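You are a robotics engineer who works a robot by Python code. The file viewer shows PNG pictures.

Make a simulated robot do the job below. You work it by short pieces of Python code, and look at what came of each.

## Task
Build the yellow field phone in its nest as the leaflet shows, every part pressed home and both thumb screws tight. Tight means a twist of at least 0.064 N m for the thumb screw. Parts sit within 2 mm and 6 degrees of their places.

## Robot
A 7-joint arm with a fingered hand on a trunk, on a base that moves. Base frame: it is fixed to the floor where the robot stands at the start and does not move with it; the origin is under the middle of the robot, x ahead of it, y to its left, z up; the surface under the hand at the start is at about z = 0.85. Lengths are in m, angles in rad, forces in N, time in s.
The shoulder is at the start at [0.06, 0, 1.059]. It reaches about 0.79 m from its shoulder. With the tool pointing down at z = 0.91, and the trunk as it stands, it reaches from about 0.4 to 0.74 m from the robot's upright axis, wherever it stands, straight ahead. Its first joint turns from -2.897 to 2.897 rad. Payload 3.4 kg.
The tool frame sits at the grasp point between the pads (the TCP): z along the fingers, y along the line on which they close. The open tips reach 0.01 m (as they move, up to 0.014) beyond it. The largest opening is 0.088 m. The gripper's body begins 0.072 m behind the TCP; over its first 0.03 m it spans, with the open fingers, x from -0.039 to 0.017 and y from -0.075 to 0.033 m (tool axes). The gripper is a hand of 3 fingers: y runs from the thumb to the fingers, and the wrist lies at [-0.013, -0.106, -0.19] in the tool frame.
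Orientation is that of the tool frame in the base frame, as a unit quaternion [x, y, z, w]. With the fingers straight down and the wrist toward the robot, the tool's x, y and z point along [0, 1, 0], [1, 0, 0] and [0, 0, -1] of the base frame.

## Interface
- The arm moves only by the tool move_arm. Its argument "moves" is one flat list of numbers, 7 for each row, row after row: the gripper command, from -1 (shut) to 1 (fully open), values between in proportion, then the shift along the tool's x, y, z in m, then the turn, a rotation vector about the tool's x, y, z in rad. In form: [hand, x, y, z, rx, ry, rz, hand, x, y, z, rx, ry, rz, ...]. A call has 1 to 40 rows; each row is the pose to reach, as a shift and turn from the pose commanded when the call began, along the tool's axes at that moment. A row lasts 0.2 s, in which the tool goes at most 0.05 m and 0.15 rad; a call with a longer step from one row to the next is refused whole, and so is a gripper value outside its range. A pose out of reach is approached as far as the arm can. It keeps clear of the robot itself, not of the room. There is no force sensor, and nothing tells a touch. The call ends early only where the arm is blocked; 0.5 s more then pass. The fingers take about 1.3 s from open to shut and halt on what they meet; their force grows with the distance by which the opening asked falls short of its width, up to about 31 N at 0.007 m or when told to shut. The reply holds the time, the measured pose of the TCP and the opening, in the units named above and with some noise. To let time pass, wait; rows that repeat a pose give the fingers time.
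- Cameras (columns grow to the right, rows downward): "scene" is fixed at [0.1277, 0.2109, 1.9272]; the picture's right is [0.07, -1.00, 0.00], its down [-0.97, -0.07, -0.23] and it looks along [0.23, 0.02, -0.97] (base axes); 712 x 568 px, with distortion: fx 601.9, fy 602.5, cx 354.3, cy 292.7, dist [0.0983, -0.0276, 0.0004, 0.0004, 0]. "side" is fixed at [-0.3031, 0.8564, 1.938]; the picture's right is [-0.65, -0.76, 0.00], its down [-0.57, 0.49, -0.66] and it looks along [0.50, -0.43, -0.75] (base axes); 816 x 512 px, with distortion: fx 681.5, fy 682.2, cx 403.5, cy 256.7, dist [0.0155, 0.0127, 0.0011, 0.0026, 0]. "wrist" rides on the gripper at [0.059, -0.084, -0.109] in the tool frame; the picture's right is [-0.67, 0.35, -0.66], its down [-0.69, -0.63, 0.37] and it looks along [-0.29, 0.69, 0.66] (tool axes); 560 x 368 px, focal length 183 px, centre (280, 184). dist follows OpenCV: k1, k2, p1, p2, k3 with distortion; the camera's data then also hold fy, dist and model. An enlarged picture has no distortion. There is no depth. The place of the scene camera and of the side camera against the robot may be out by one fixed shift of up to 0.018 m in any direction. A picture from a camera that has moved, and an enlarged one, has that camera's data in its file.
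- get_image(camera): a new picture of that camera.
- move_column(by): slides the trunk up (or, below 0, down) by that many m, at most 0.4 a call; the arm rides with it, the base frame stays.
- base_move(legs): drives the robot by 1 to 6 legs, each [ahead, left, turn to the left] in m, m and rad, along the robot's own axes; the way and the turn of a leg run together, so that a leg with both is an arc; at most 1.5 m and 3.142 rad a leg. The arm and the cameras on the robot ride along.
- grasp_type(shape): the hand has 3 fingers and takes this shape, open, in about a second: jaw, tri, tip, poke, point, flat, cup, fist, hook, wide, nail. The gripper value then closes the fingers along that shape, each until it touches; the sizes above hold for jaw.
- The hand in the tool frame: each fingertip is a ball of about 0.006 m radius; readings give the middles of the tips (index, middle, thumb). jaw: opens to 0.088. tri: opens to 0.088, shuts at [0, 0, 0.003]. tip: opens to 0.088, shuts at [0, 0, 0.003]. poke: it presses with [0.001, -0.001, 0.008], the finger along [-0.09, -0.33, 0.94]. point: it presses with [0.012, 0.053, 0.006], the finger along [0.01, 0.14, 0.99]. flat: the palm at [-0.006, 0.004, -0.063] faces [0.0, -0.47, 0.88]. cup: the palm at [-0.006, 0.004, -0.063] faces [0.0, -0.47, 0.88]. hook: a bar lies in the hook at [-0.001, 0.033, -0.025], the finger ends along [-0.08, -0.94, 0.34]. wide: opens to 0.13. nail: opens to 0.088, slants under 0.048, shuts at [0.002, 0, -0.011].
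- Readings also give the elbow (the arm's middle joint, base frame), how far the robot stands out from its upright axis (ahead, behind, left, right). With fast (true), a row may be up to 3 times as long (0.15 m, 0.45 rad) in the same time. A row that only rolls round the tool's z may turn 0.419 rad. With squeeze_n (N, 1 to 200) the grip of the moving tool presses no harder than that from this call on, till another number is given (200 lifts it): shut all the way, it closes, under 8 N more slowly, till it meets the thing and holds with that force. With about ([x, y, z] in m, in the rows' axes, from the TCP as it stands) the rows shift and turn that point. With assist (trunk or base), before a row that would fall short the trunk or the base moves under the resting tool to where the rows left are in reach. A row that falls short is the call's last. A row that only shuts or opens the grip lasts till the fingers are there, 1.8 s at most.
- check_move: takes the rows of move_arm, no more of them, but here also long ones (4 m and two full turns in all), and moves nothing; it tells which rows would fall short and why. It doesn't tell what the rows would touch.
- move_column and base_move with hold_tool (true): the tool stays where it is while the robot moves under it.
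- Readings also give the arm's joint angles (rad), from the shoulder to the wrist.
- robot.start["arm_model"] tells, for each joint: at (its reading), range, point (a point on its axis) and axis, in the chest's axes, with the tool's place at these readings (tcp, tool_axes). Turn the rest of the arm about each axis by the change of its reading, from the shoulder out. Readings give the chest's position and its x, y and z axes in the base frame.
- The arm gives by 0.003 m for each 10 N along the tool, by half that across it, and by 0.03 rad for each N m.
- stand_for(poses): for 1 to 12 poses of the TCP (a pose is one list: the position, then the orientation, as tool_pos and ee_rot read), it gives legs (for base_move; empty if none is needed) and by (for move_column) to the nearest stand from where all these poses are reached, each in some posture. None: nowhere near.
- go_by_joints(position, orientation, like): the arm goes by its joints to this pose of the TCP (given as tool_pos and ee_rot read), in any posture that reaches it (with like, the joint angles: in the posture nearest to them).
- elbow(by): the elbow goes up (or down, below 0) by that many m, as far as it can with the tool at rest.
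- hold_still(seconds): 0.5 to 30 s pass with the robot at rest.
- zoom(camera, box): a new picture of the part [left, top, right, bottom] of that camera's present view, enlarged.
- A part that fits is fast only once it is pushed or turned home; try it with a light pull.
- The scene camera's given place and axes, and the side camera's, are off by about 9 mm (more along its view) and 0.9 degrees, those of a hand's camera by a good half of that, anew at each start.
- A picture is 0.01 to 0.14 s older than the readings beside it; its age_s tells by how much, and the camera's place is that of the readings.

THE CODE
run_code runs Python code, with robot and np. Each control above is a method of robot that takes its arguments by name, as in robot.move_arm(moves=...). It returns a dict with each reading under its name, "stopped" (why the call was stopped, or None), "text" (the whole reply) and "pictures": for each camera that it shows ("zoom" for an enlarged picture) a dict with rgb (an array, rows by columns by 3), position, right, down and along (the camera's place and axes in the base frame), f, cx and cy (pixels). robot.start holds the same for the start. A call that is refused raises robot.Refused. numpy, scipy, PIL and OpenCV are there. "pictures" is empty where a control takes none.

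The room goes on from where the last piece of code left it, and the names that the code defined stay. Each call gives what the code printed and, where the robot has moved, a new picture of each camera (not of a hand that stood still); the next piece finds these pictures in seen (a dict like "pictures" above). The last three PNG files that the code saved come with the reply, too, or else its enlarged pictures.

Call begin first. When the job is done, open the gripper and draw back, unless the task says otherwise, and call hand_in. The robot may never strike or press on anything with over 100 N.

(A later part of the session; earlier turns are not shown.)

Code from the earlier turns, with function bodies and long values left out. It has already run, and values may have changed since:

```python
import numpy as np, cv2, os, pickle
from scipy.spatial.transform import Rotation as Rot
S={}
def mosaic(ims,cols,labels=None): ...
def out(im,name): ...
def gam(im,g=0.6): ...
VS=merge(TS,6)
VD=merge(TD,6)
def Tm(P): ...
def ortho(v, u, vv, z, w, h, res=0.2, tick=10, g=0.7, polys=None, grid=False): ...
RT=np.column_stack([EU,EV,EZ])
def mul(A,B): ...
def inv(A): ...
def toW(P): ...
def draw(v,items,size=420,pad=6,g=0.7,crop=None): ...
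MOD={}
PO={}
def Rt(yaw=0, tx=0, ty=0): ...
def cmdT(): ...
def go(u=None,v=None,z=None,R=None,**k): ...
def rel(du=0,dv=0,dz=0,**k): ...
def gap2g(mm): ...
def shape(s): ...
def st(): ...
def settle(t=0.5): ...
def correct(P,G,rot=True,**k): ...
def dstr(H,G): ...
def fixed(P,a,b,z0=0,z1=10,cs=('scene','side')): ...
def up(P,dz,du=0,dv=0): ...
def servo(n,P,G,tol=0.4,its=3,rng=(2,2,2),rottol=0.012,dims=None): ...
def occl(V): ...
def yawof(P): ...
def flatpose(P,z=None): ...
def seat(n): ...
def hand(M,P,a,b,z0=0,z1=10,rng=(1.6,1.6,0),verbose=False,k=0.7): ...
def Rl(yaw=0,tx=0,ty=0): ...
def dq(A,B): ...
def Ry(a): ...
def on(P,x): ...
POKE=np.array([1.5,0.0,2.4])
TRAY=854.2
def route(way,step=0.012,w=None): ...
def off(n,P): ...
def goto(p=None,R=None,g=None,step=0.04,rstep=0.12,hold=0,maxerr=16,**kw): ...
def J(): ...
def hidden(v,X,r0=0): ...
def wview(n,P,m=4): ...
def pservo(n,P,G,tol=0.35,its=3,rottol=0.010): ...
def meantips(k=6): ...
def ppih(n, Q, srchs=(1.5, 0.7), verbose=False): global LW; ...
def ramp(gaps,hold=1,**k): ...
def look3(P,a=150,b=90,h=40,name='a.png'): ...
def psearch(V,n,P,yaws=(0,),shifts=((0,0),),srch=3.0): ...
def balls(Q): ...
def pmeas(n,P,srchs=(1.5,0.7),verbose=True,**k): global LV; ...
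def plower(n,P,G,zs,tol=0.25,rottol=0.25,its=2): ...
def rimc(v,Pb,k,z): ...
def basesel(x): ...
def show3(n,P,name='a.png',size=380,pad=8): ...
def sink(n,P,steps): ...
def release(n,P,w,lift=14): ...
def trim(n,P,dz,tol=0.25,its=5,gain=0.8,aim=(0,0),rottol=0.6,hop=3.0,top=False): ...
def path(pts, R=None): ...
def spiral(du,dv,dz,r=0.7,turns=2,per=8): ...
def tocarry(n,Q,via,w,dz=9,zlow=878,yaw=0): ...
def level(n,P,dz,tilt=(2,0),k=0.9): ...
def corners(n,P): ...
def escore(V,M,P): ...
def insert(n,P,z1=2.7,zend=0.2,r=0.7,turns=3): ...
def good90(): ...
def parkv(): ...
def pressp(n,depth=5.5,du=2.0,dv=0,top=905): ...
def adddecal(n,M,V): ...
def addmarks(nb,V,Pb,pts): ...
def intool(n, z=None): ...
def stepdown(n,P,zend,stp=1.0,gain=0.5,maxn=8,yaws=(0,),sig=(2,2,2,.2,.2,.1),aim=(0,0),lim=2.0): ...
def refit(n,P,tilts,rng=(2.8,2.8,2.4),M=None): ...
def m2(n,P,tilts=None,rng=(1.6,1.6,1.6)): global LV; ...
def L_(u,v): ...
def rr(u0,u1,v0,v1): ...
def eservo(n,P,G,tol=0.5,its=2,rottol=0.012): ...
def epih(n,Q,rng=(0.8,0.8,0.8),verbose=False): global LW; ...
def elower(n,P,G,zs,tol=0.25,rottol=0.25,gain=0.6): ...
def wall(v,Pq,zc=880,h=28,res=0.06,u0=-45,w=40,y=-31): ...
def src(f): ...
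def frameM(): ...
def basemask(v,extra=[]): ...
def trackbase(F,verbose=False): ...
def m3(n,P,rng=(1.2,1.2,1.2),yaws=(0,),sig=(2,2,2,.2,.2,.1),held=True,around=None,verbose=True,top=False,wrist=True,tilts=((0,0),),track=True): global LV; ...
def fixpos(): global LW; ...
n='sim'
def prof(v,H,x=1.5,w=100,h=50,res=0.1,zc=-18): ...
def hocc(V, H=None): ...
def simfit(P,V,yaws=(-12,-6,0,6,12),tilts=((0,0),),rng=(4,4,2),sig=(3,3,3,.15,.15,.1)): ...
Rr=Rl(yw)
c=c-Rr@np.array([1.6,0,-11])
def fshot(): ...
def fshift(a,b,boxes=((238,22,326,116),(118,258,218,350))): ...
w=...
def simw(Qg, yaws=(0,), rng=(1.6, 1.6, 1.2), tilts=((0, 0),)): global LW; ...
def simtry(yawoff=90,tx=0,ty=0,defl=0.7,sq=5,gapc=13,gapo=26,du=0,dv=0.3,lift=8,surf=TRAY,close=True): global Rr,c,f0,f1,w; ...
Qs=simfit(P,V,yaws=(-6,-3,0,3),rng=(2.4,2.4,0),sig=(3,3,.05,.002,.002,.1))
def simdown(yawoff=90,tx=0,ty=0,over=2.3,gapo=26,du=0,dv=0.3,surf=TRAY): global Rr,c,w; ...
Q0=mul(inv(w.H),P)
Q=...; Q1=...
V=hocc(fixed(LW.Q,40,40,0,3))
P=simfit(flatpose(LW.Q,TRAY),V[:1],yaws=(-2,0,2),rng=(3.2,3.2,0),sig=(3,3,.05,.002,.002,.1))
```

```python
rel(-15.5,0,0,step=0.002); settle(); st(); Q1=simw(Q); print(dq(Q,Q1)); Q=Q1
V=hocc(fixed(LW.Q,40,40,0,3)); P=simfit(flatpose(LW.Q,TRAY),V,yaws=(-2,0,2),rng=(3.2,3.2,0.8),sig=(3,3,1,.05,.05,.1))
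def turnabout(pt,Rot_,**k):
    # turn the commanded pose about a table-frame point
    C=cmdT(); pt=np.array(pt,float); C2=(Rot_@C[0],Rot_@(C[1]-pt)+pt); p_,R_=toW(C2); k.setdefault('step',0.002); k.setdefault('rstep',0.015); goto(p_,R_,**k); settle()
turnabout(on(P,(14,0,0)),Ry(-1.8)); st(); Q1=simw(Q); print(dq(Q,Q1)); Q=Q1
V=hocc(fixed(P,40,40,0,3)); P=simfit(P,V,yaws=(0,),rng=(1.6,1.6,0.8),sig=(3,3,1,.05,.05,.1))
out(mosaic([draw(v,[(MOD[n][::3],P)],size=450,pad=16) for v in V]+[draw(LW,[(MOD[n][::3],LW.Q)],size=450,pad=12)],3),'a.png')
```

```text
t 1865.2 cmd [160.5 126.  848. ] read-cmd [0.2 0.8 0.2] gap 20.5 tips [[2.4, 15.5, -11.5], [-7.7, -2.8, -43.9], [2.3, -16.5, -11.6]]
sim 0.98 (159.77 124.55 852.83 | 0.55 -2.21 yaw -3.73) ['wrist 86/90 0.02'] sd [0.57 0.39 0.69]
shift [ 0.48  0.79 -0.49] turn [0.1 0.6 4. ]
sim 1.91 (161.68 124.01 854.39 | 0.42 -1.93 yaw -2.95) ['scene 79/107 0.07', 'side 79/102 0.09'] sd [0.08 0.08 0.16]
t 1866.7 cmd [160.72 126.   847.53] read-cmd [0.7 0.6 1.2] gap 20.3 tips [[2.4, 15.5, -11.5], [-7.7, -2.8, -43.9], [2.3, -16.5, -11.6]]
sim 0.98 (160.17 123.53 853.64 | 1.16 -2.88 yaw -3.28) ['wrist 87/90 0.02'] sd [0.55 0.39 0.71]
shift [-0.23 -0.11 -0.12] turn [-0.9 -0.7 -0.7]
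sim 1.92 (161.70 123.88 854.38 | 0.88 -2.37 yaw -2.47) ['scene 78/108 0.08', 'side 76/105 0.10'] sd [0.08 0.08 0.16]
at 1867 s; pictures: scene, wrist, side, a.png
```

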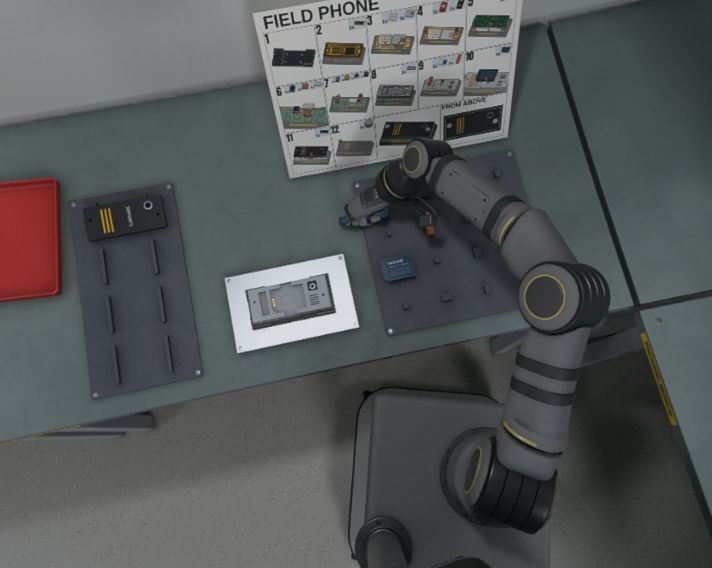

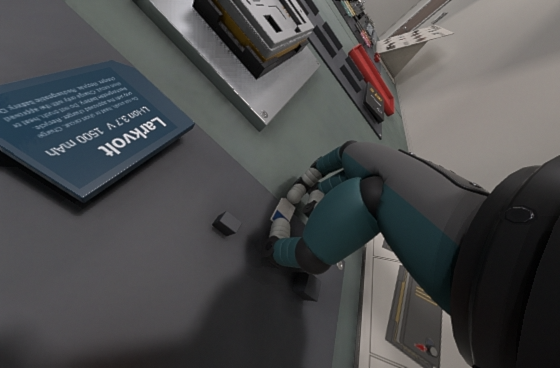

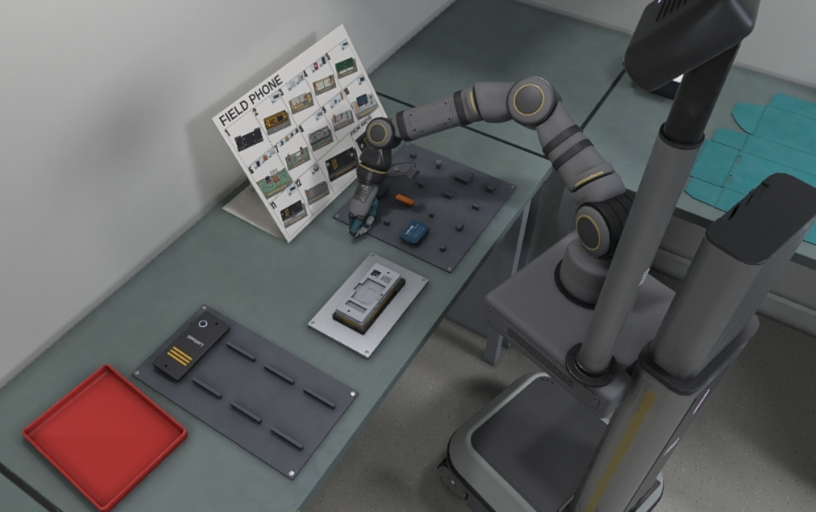

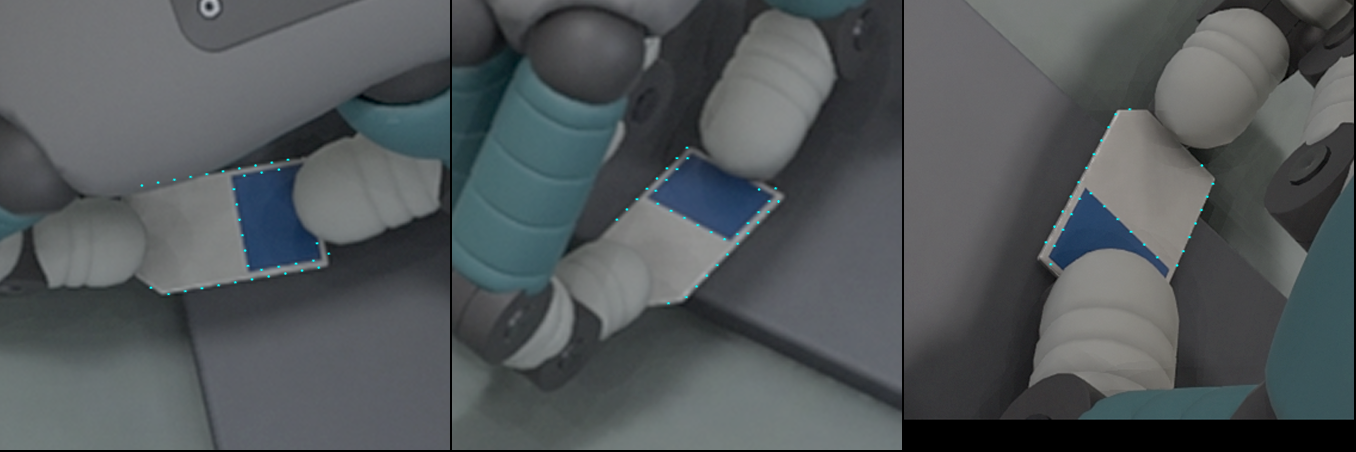

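```python
rel(0,0,4.5,step=0.0015); settle(1.0); st(); Q1=simw(Q); print(dq(Q,Q1))
V=hocc(fixed(P,40,40,0,6)); P1=simfit(up(P,2),V,yaws=(-2,0,2),rng=(2.4,2.4,2.8),sig=(3,3,3,.1,.1,.1),tilts=((0,0),(0,6)))
out(mosaic([draw(v,[(MOD[n][::3],P1)],size=450,pad=16) for v in V]+[draw(LW,[(MOD[n][::3],LW.Q)],size=450,pad=12)],3),'a.png')
```

```text
t 1868.6 cmd [160.72 126.   852.03] read-cmd [ 0.5 -0.3  0.3] gap 20.0 tips [[2.4, 15.5, -11.5], [-7.7, -2.8, -43.9], [2.3, -16.5, -11.6]]
sim 0.97 (160.07 124.97 855.23 | 1.27 -3.25 yaw -3.08) ['wrist 84/87 0.02'] sd [0.58 0.41 0.75]
shift [ 0.   -0.08  0.2 ] turn [ 0.2 -0.2 -0.2]
sim 1.93 (161.79 124.01 856.95 | 0.28 -2.01 yaw -1.48) ['scene 78/108 0.09', 'side 73/109 0.10'] sd [0.09 0.09 0.18]
at 1869 s; pictures: scene, wrist, side, a.png
```

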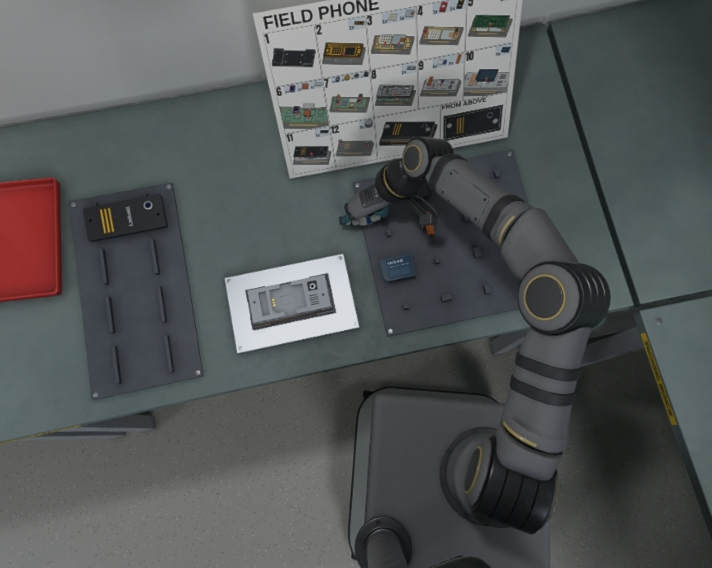

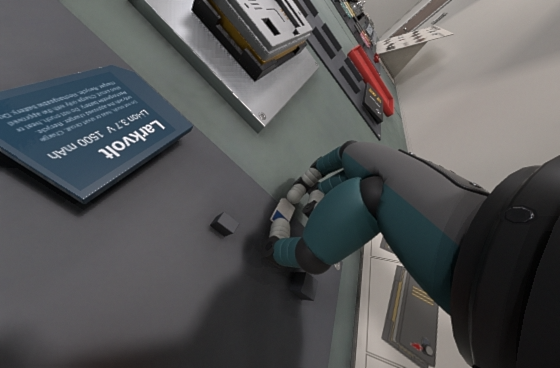

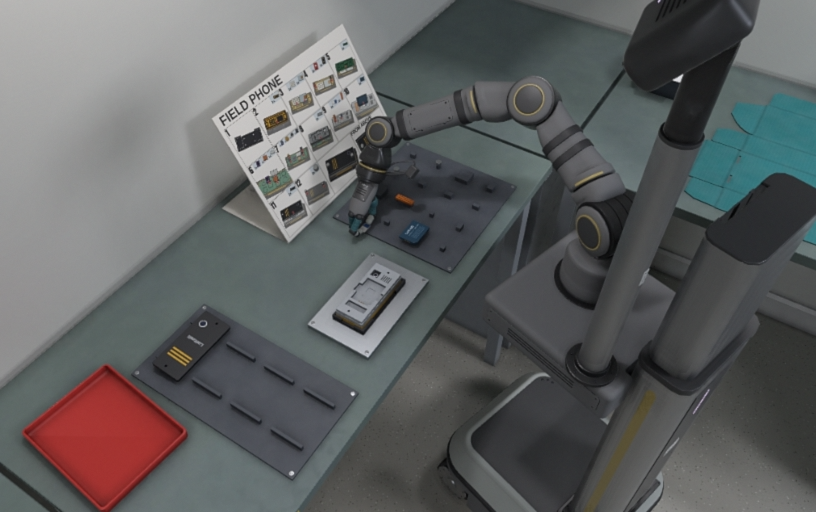

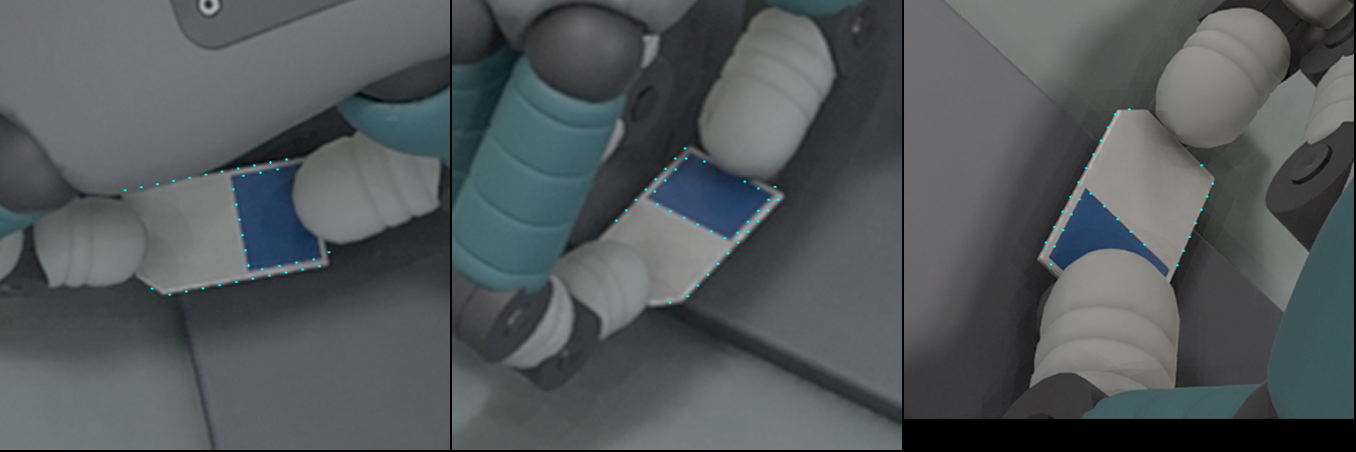

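```python
Q=Q1; fa=LW
rel(12,0,0.5,step=0.004); settle()
for k in range(2): rel(6,4,1.5,step=0.010); rel(-6,-4,-1.5,step=0.010)
settle(8); st(); Q1=simw(Q); print(dq(Q,Q1))
settle(8); st(); Q2=simw(Q); print(dq(Q,Q2))
out(mosaic([gam(fa.rgb,0.6),gam(LW.rgb,0.6)],2),'a.png')
```

```text
t 1881.3 cmd [172.72 126.   852.53] read-cmd [ 1.7  0.2 -0.2] gap 20.0 tips [[2.4, 15.5, -11.5], [-7.7, -2.8, -43.9], [2.3, -16.5, -11.6]]
sim 0.98 (171.96 124.35 855.53 | 1.07 -2.98 yaw -2.96) ['wrist 84/87 0.02'] sd [0.59 0.41 0.75]
shift [ 0.   -0.01 -0.  ] turn [-0.1  0.2  0. ]
t 1889.3 cmd [172.72 126.   852.53] read-cmd [ 1.7  0.2 -0.2] gap 20.0 tips [[2.4, 15.5, -11.5], [-7.7, -2.8, -43.9], [2.3, -16.5, -11.6]]
sim 0.98 (171.97 124.34 855.54 | 1.07 -3.01 yaw -2.96) ['wrist 84/87 0.02'] sd [0.59 0.41 0.75]
shift [ 0.01 -0.02 -0.02] turn [-0.1  0.2  0. ]
at 1889 s; pictures: scene, wrist, side, a.png
```

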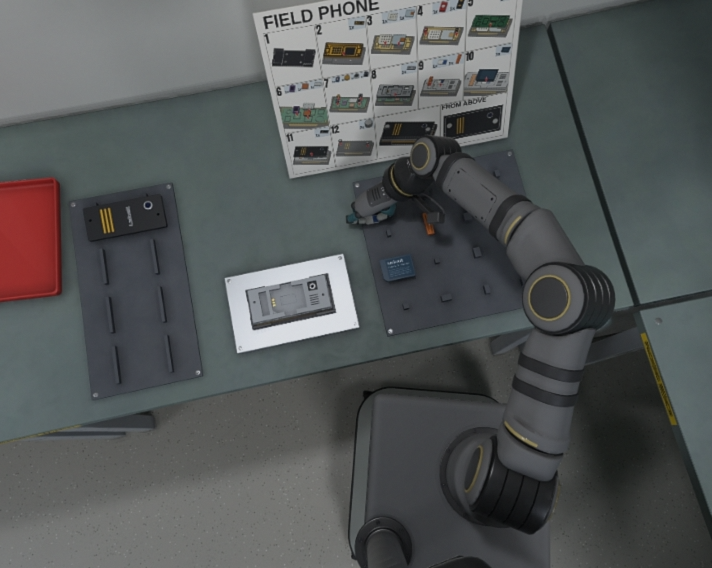

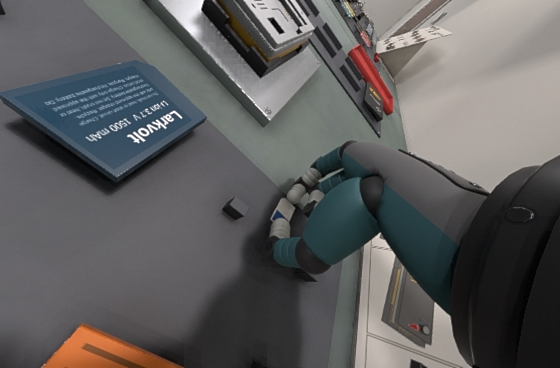

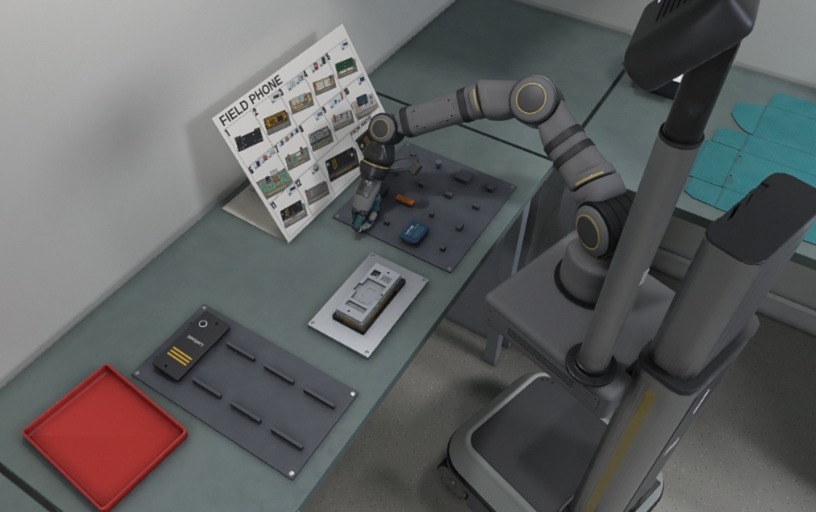

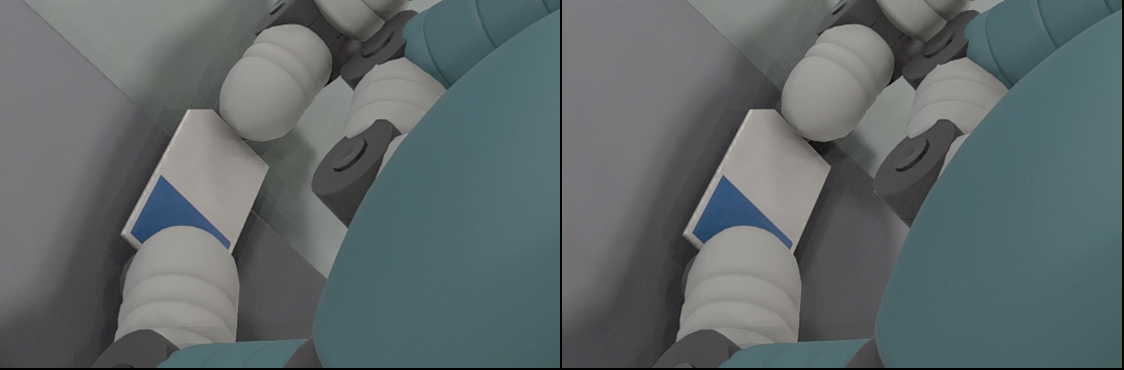

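```python
Q=Q2; R=S['cR']
route([((120,115,854),R),((5,92,856),R),((-3,75,870),R),((-3,55,895),R),((-4.5,2.5,895),R)],step=0.008,w=19); st(); J()
Q1=simw(Q); print(dq(Q,Q1)); Q=Q1
_occl=occl
def occl(V):
    if S.get('shape')=='nail': return hocc(V)
    return _occl(V)
_shape=shape
def shape(s): _shape(s); S['shape']=s
S['shape']='nail'
P=m3(n,up(LW.Q,1.2,1.6,-0.5),rng=(2.4,2.4,2.4),yaws=(-2,0,2)); show3(n,P,pad=14,size=450)
```

```text
t 1900.0 cmd [ -4.5   2.5 895. ] read-cmd [ 0.6 -0.3  0.3] gap 19.9 tips [[2.4, 15.5, -11.5], [-7.7, -2.8, -43.9], [2.3, -16.5, -11.6]]
joints [0.091, 0.703, 0.979, 1.85, -0.017, 0.576, -1.147]
sim 0.98 (-6.18 0.11 896.84 | 0.33 -2.97 yaw -2.92) ['wrist 86/87 0.02'] sd [0.58 0.4  0.74]
shift [-0.15  0.17  0.3 ] turn [-0.1  0.7  0. ]
sim off seat (-1.17 -0.45 12.99 | -0.04 -3.78 yaw -2.74) abs (-4.20 0.31 899.64 | -0.05 -3.83 yaw -2.77) ['scene 58/107 0.09', 'side 97/119 0.08', 'wrist 80/90 0.04'] sd [0.05 0.04 0.07]
at 1900 s; pictures: scene, wrist, side, a.png
```

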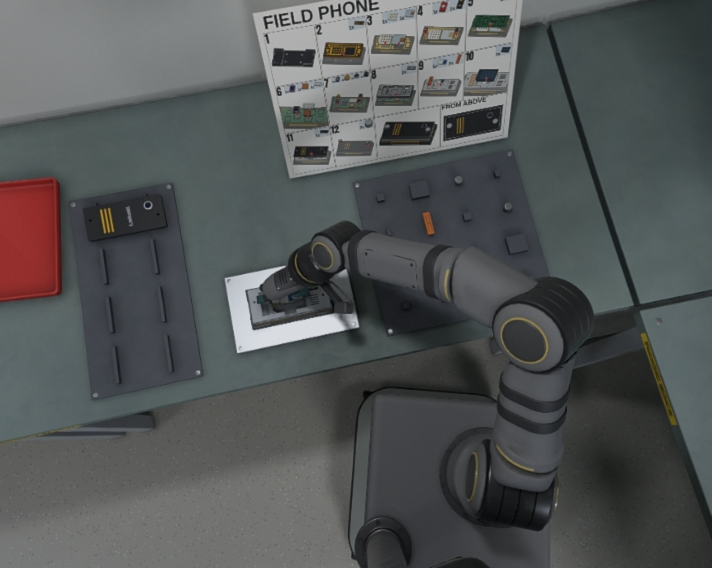

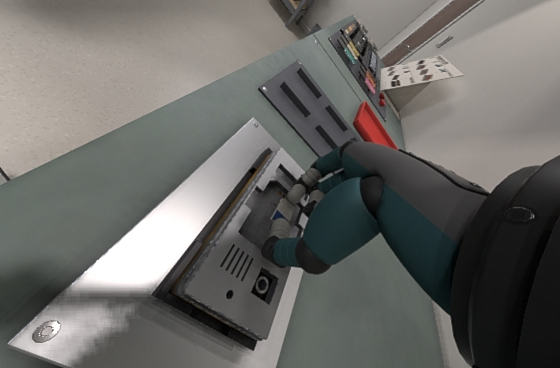

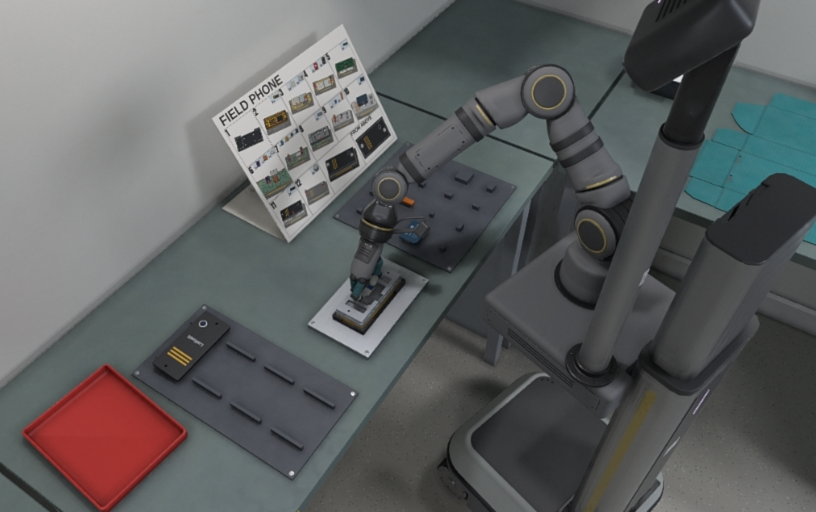

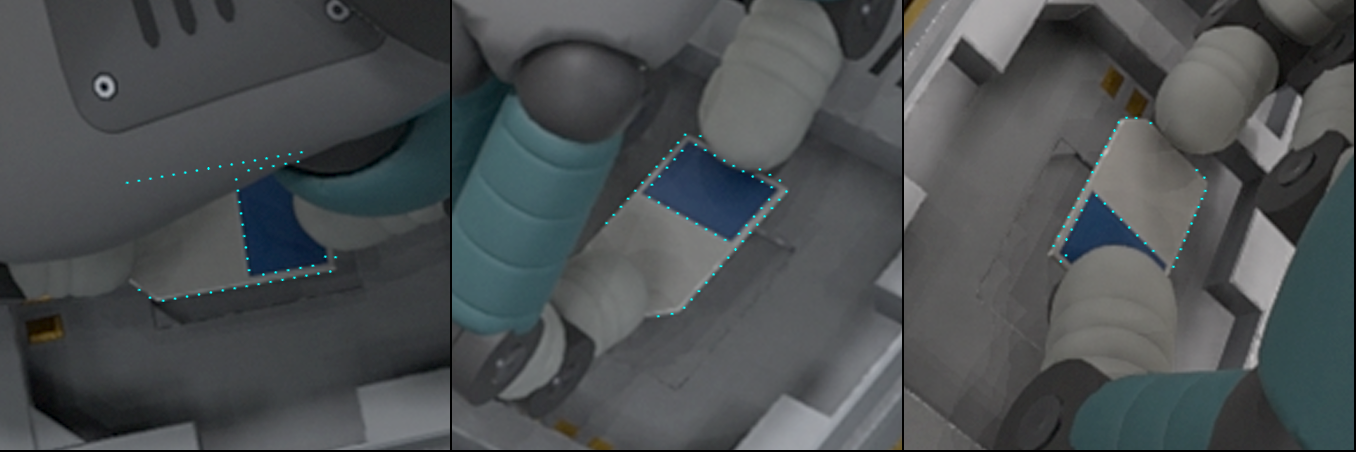

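```python
G=up(seat(n),7); G=(Rot.from_rotvec(Rot.from_matrix(G[0]@P[0].T).as_rotvec()*[1,0.8,0.9]).as_matrix()@P[0],G[1]); correct(P,G,step=0.002); P=m3(n,G)
P=stepdown(n,P,3.6,stp=1.2); show3(n,P,pad=14,size=450); st()
```

```text
sim off seat (-0.77 -0.11 7.13 | -0.10 -0.77 yaw -0.19) abs (-3.81 0.65 893.78 | -0.10 -0.76 yaw -0.19) ['scene 50/108 0.08', 'side 86/105 0.08', 'wrist 76/88 0.05'] sd [0.06 0.05 0.08]
sim off seat (-0.55 -0.28 6.13 | -0.05 -1.22 yaw -0.39) abs (-3.58 0.49 892.77 | -0.06 -1.22 yaw -0.39) ['scene 48/106 0.07', 'side 83/102 0.07', 'wrist 74/86 0.06'] sd [0.06 0.05 0.09]
   read-cmd z 0.2 gap 19.9
sim off seat (-0.05 0.49 4.90 | -0.13 -0.79 yaw -0.37) abs (-3.07 1.27 891.55 | -0.14 -0.80 yaw -0.38) ['scene 54/109 0.09', 'side 81/111 0.08', 'wrist 70/86 0.06'] sd [0.06 0.05 0.08]
   read-cmd z 0.7 gap 19.9
sim off seat (0.37 1.21 3.43 | -0.28 -1.13 yaw -0.51) abs (-2.64 1.99 890.08 | -0.27 -1.13 yaw -0.51) ['scene 53/107 0.06', 'side 87/110 0.09', 'wrist 81/84 0.05'] sd [0.06 0.05 0.08]
   read-cmd z 0.2 gap 19.9
t 1905.3 cmd [ -2.98   2.89 885.44] read-cmd [-0.4 -0.1  0.2] gap 19.9 tips [[2.4, 15.5, -11.5], [-7.7, -2.8, -43.9], [2.3, -16.5, -11.6]]
at 1905 s; pictures: scene, wrist, side, a.png
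```

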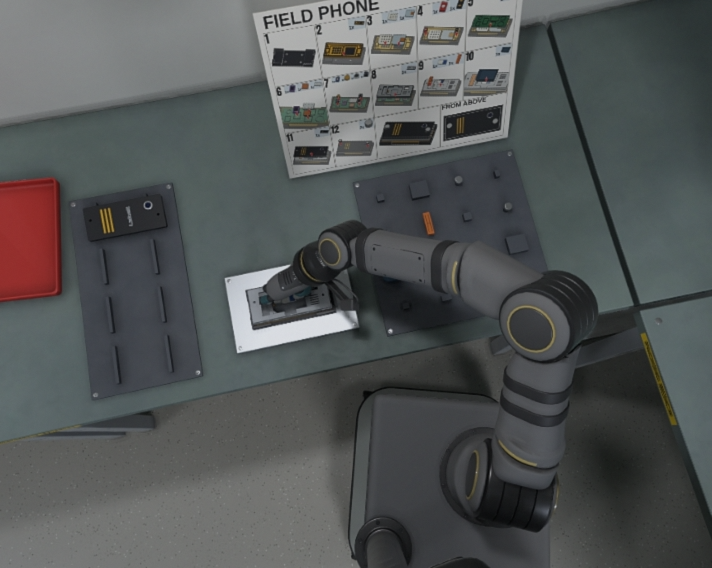

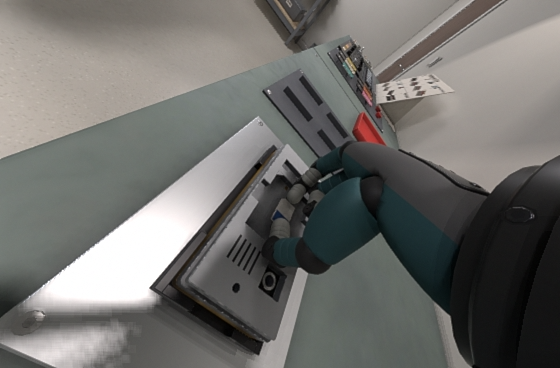

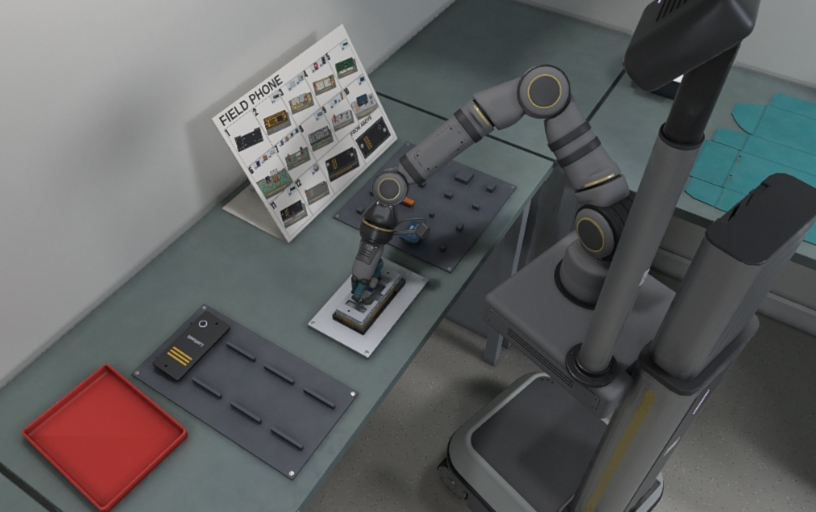

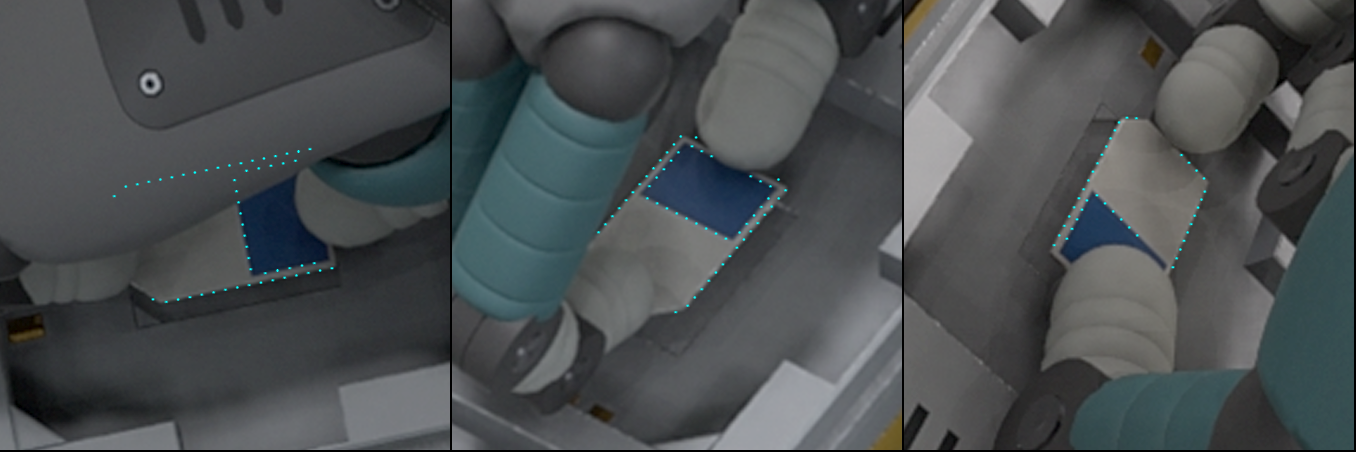

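```python
def touchstep(n,P,dz,gain=0.7,dead=0.15,**k):
    e=off(n,P)[1]; d=-e[:2]*gain*(abs(e[:2])>dead); rel(d[0],d[1],dz,step=0.0006); settle(); P=m3(n,up(P,dz*0.7,*d),rng=(1.2,1.2,1.2),**k)
    print('   read-cmd',(Tm(S['p'])-Tm(S['cp'])).round(1),'gap %.1f'%(S['r']['finger_gap']*1000)); return P
for dz in (-0.5,-0.7,-0.6):
    P=touchstep(n,P,dz)
    if Tm(S['p'])[2]-Tm(S['cp'])[2]>1.8: break
show3(n,P,pad=10,size=450)
```

```text
sim off seat (0.26 0.39 3.29 | 0.01 -0.86 yaw 0.42) abs (-2.75 1.12 889.94 | -0.00 -0.85 yaw 0.41) ['scene 53/104 0.06', 'side 85/103 0.07', 'wrist 81/90 0.06'] sd [0.06 0.05 0.08]
   read-cmd [-1.5  1.  -0. ] gap 19.9
sim off seat (-0.24 0.24 3.05 | 0.08 -0.93 yaw 0.44) abs (-3.24 0.95 889.70 | 0.09 -0.93 yaw 0.41) ['scene 49/106 0.06', 'side 87/108 0.08', 'wrist 77/88 0.05'] sd [0.05 0.05 0.08]
   read-cmd [-0.8  0.8  1. ] gap 19.9
sim off seat (-0.25 0.18 2.91 | -0.01 -1.33 yaw 0.55) abs (-3.21 0.86 889.56 | -0.01 -1.33 yaw 0.51) ['scene 50/106 0.07', 'side 81/107 0.08', 'wrist 82/90 0.08'] sd [0.06 0.05 0.08]
   read-cmd [-1.   0.7  1.4] gap 19.9
at 1909 s; pictures: scene, wrist, side, a.png
```

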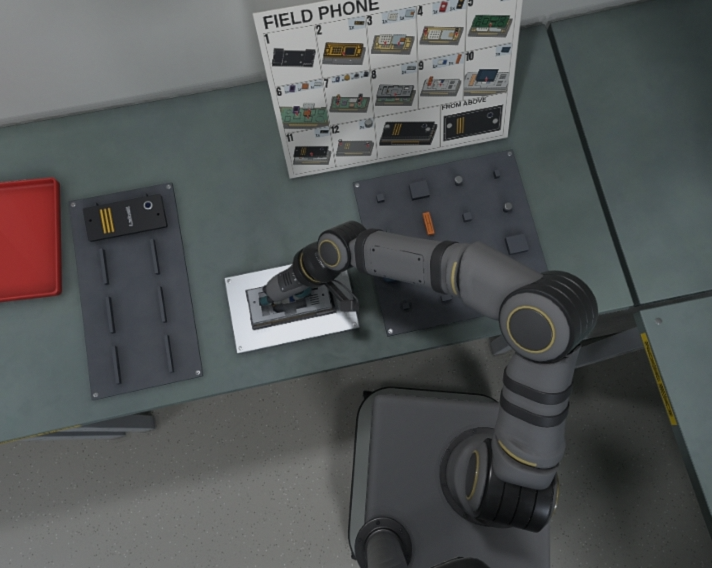

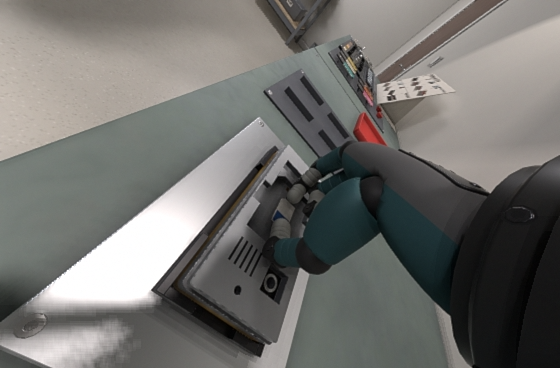

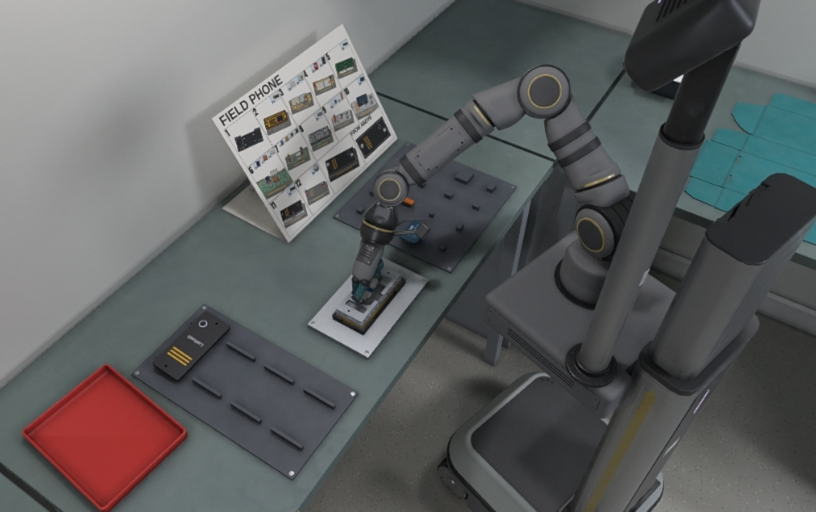

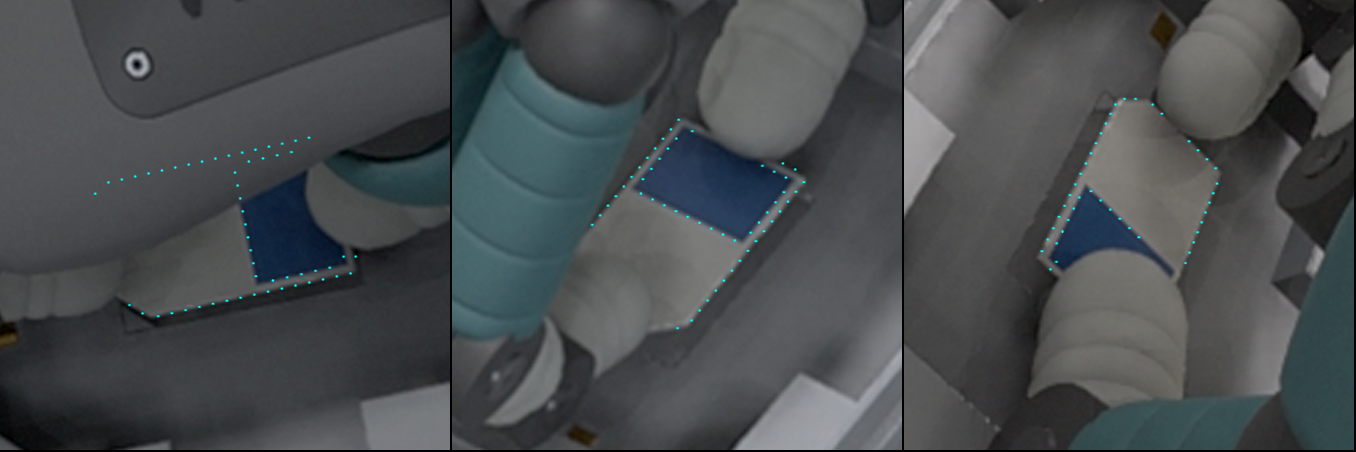

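```python
ramp([23.5],hold=4); st()
P=m3(n,up(seat(n),0.3),rng=(1.6,1.6,1.2),yaws=(-4,-2,0,2,4)); corners(n,P); show3(n,P,pad=8,size=450)
```

```text
t 1910.2 cmd [ -3.25   1.6  883.64] read-cmd [-1.3 -0.1  2.8] gap 23.9 tips [[2.2, 18.6, -10.9], [-7.7, -2.8, -43.9], [1.1, -18.1, -12.2]]
sim off seat (-1.61 1.20 -0.16 | 3.38 1.24 yaw 1.80) abs (-4.09 1.92 886.49 | 3.42 1.24 yaw 1.76) ['scene 48/122 0.08', 'side 87/132 0.12', 'wrist 76/92 0.06'] sd [0.05 0.05 0.07]
[[-14.1, -6.81, -0.33], [11.33, -6.01, -0.88], [10.87, 9.21, 0.02], [-14.55, 8.41, 0.57]]
at 1910 s; pictures: scene, wrist, side, a.png
```

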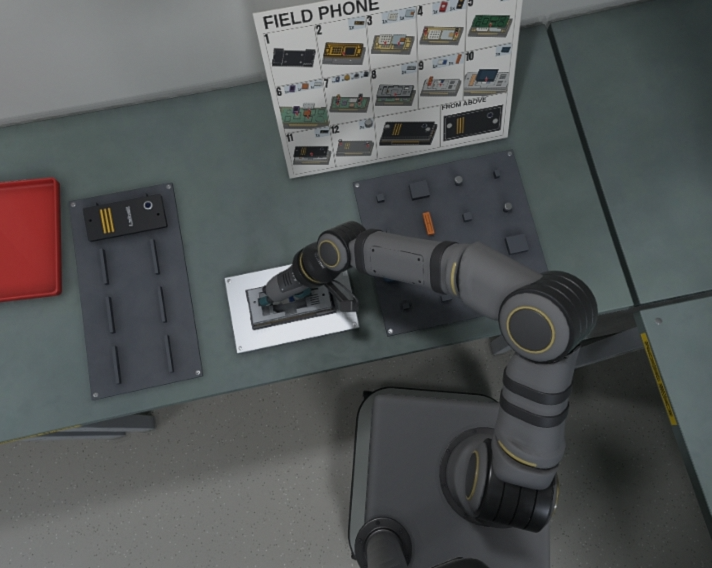

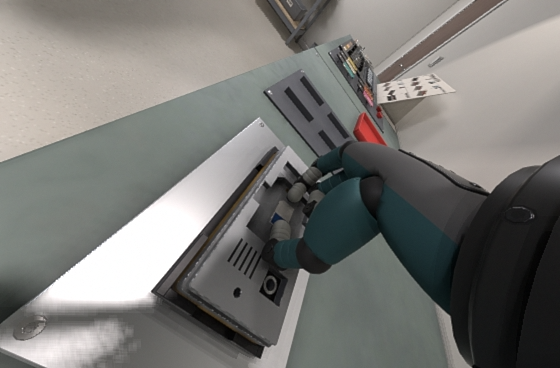

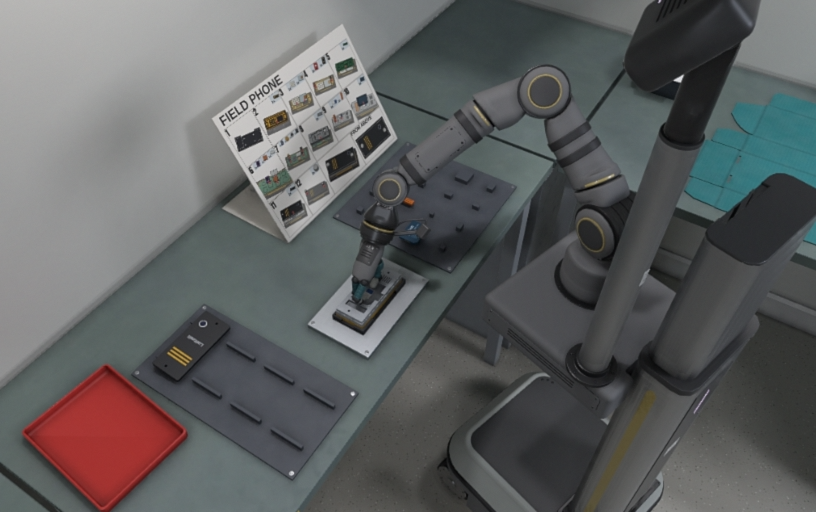

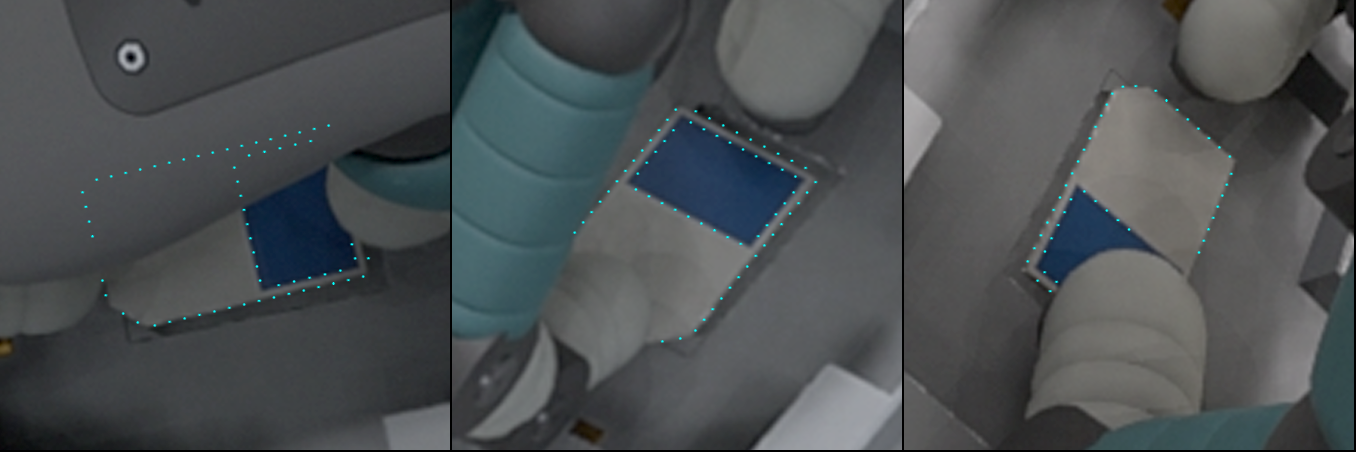

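```python
rel(dz=4,step=0.001); rel(dz=25,step=0.006); go(25,55,925,Rt(90),step=0.02); shape('poke'); settle(); st()
P=m3(n,P,rng=(0.8,0.8,0.8),held=False); corners(n,P); show3(n,P,pad=6,size=450); print(POKE)
```

```text
t 1916.7 cmd [ 25.  55. 925.] read-cmd [ 0.  -0.4  0. ] gap 0.0 tips [[-0.1, 12.3, 5.0], [-7.1, -2.8, -39.0], [27.6, 33.9, -25.5]]
sim off seat (-1.47 0.92 -0.04 | 3.44 0.72 yaw 2.50) abs (-3.73 1.60 886.60 | 3.43 0.70 yaw 2.50) ['scene 63/157 0.18', 'side 107/157 0.08', 'wrist 109/157 0.11'] sd [0.03 0.04 0.06]
[[-13.85, -7.24, -0.34], [11.57, -6.13, -0.66], [10.91, 9.08, 0.25], [-14.5, 7.97, 0.57]]
[1.5 0.  2.4]
at 1917 s; pictures: scene, wrist, side, a.png
```

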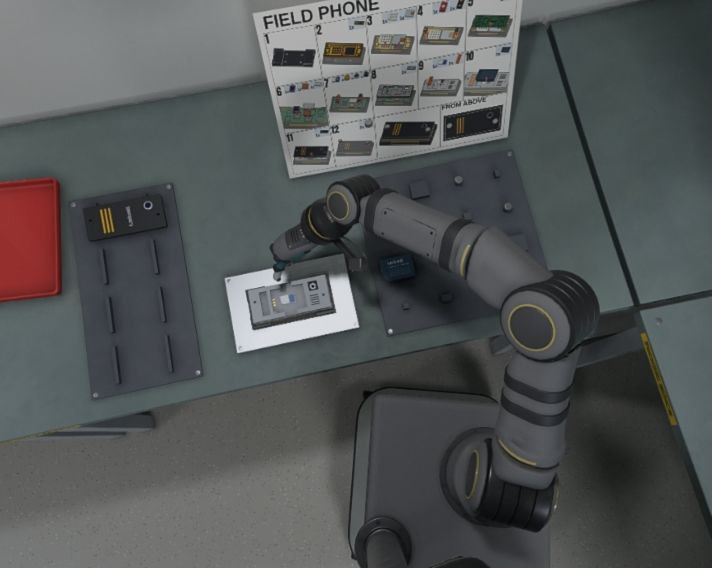

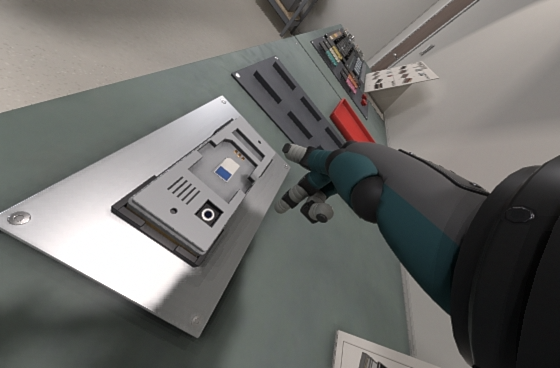

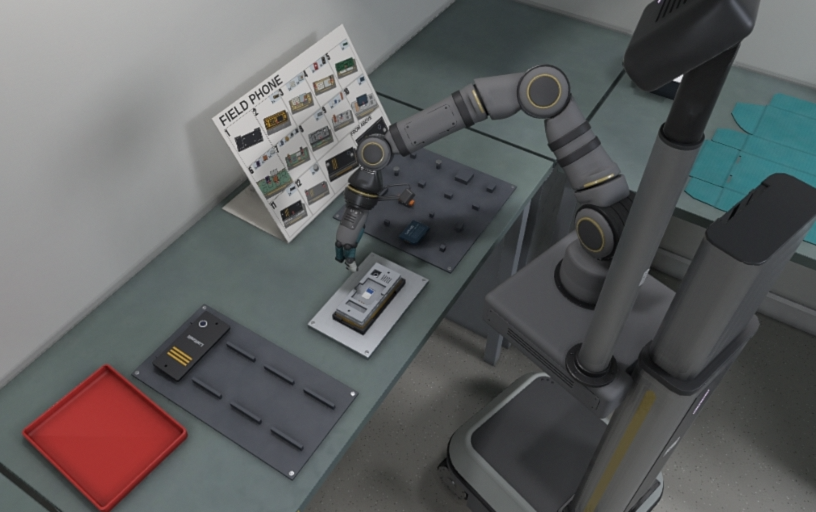

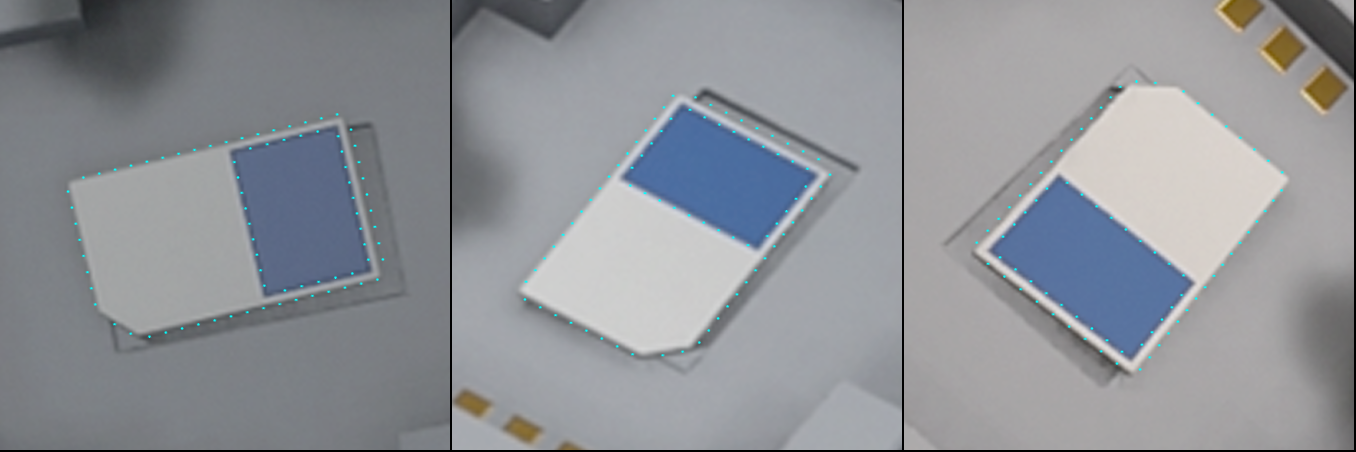

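```python
go(z=945,step=0.02); settle(1); st()
shape('jaw'); goto(g=1,hold=1,squeeze_n=30); settle(); st()
shape('poke'); settle(); st(); settle(1); st()
```

```text
t 1918.6 cmd [ 25.  55. 945.] read-cmd [-1.6 -0.2 -0.5] gap 0.0 tips [[0.1, 13.7, 5.1], [-7.1, -2.8, -39.0], [27.6, 33.9, -25.5]]
t 1921.2 cmd [ 25.  55. 945.] read-cmd [-1.6 -0.2 -0.5] gap 37.5 tips [[-1.9, 53.7, -0.6], [-11.0, 49.1, 3.5], [20.4, 39.0, -28.1]]
t 1923.3 cmd [ 25.  55. 945.] read-cmd [-1.6 -0.2 -0.5] gap 0.0 tips [[2.2, 0.2, 2.8], [-7.5, -3.5, -38.5], [5.7, -3.6, -34.6]]
t 1924.3 cmd [ 25.  55. 945.] read-cmd [-1.6 -0.2 -0.5] gap 0.0 tips [[1.9, -1.9, 1.7], [-7.5, -3.5, -38.5], [5.7, -3.6, -34.6]]
at 1924 s; pictures: scene, wrist, side
```

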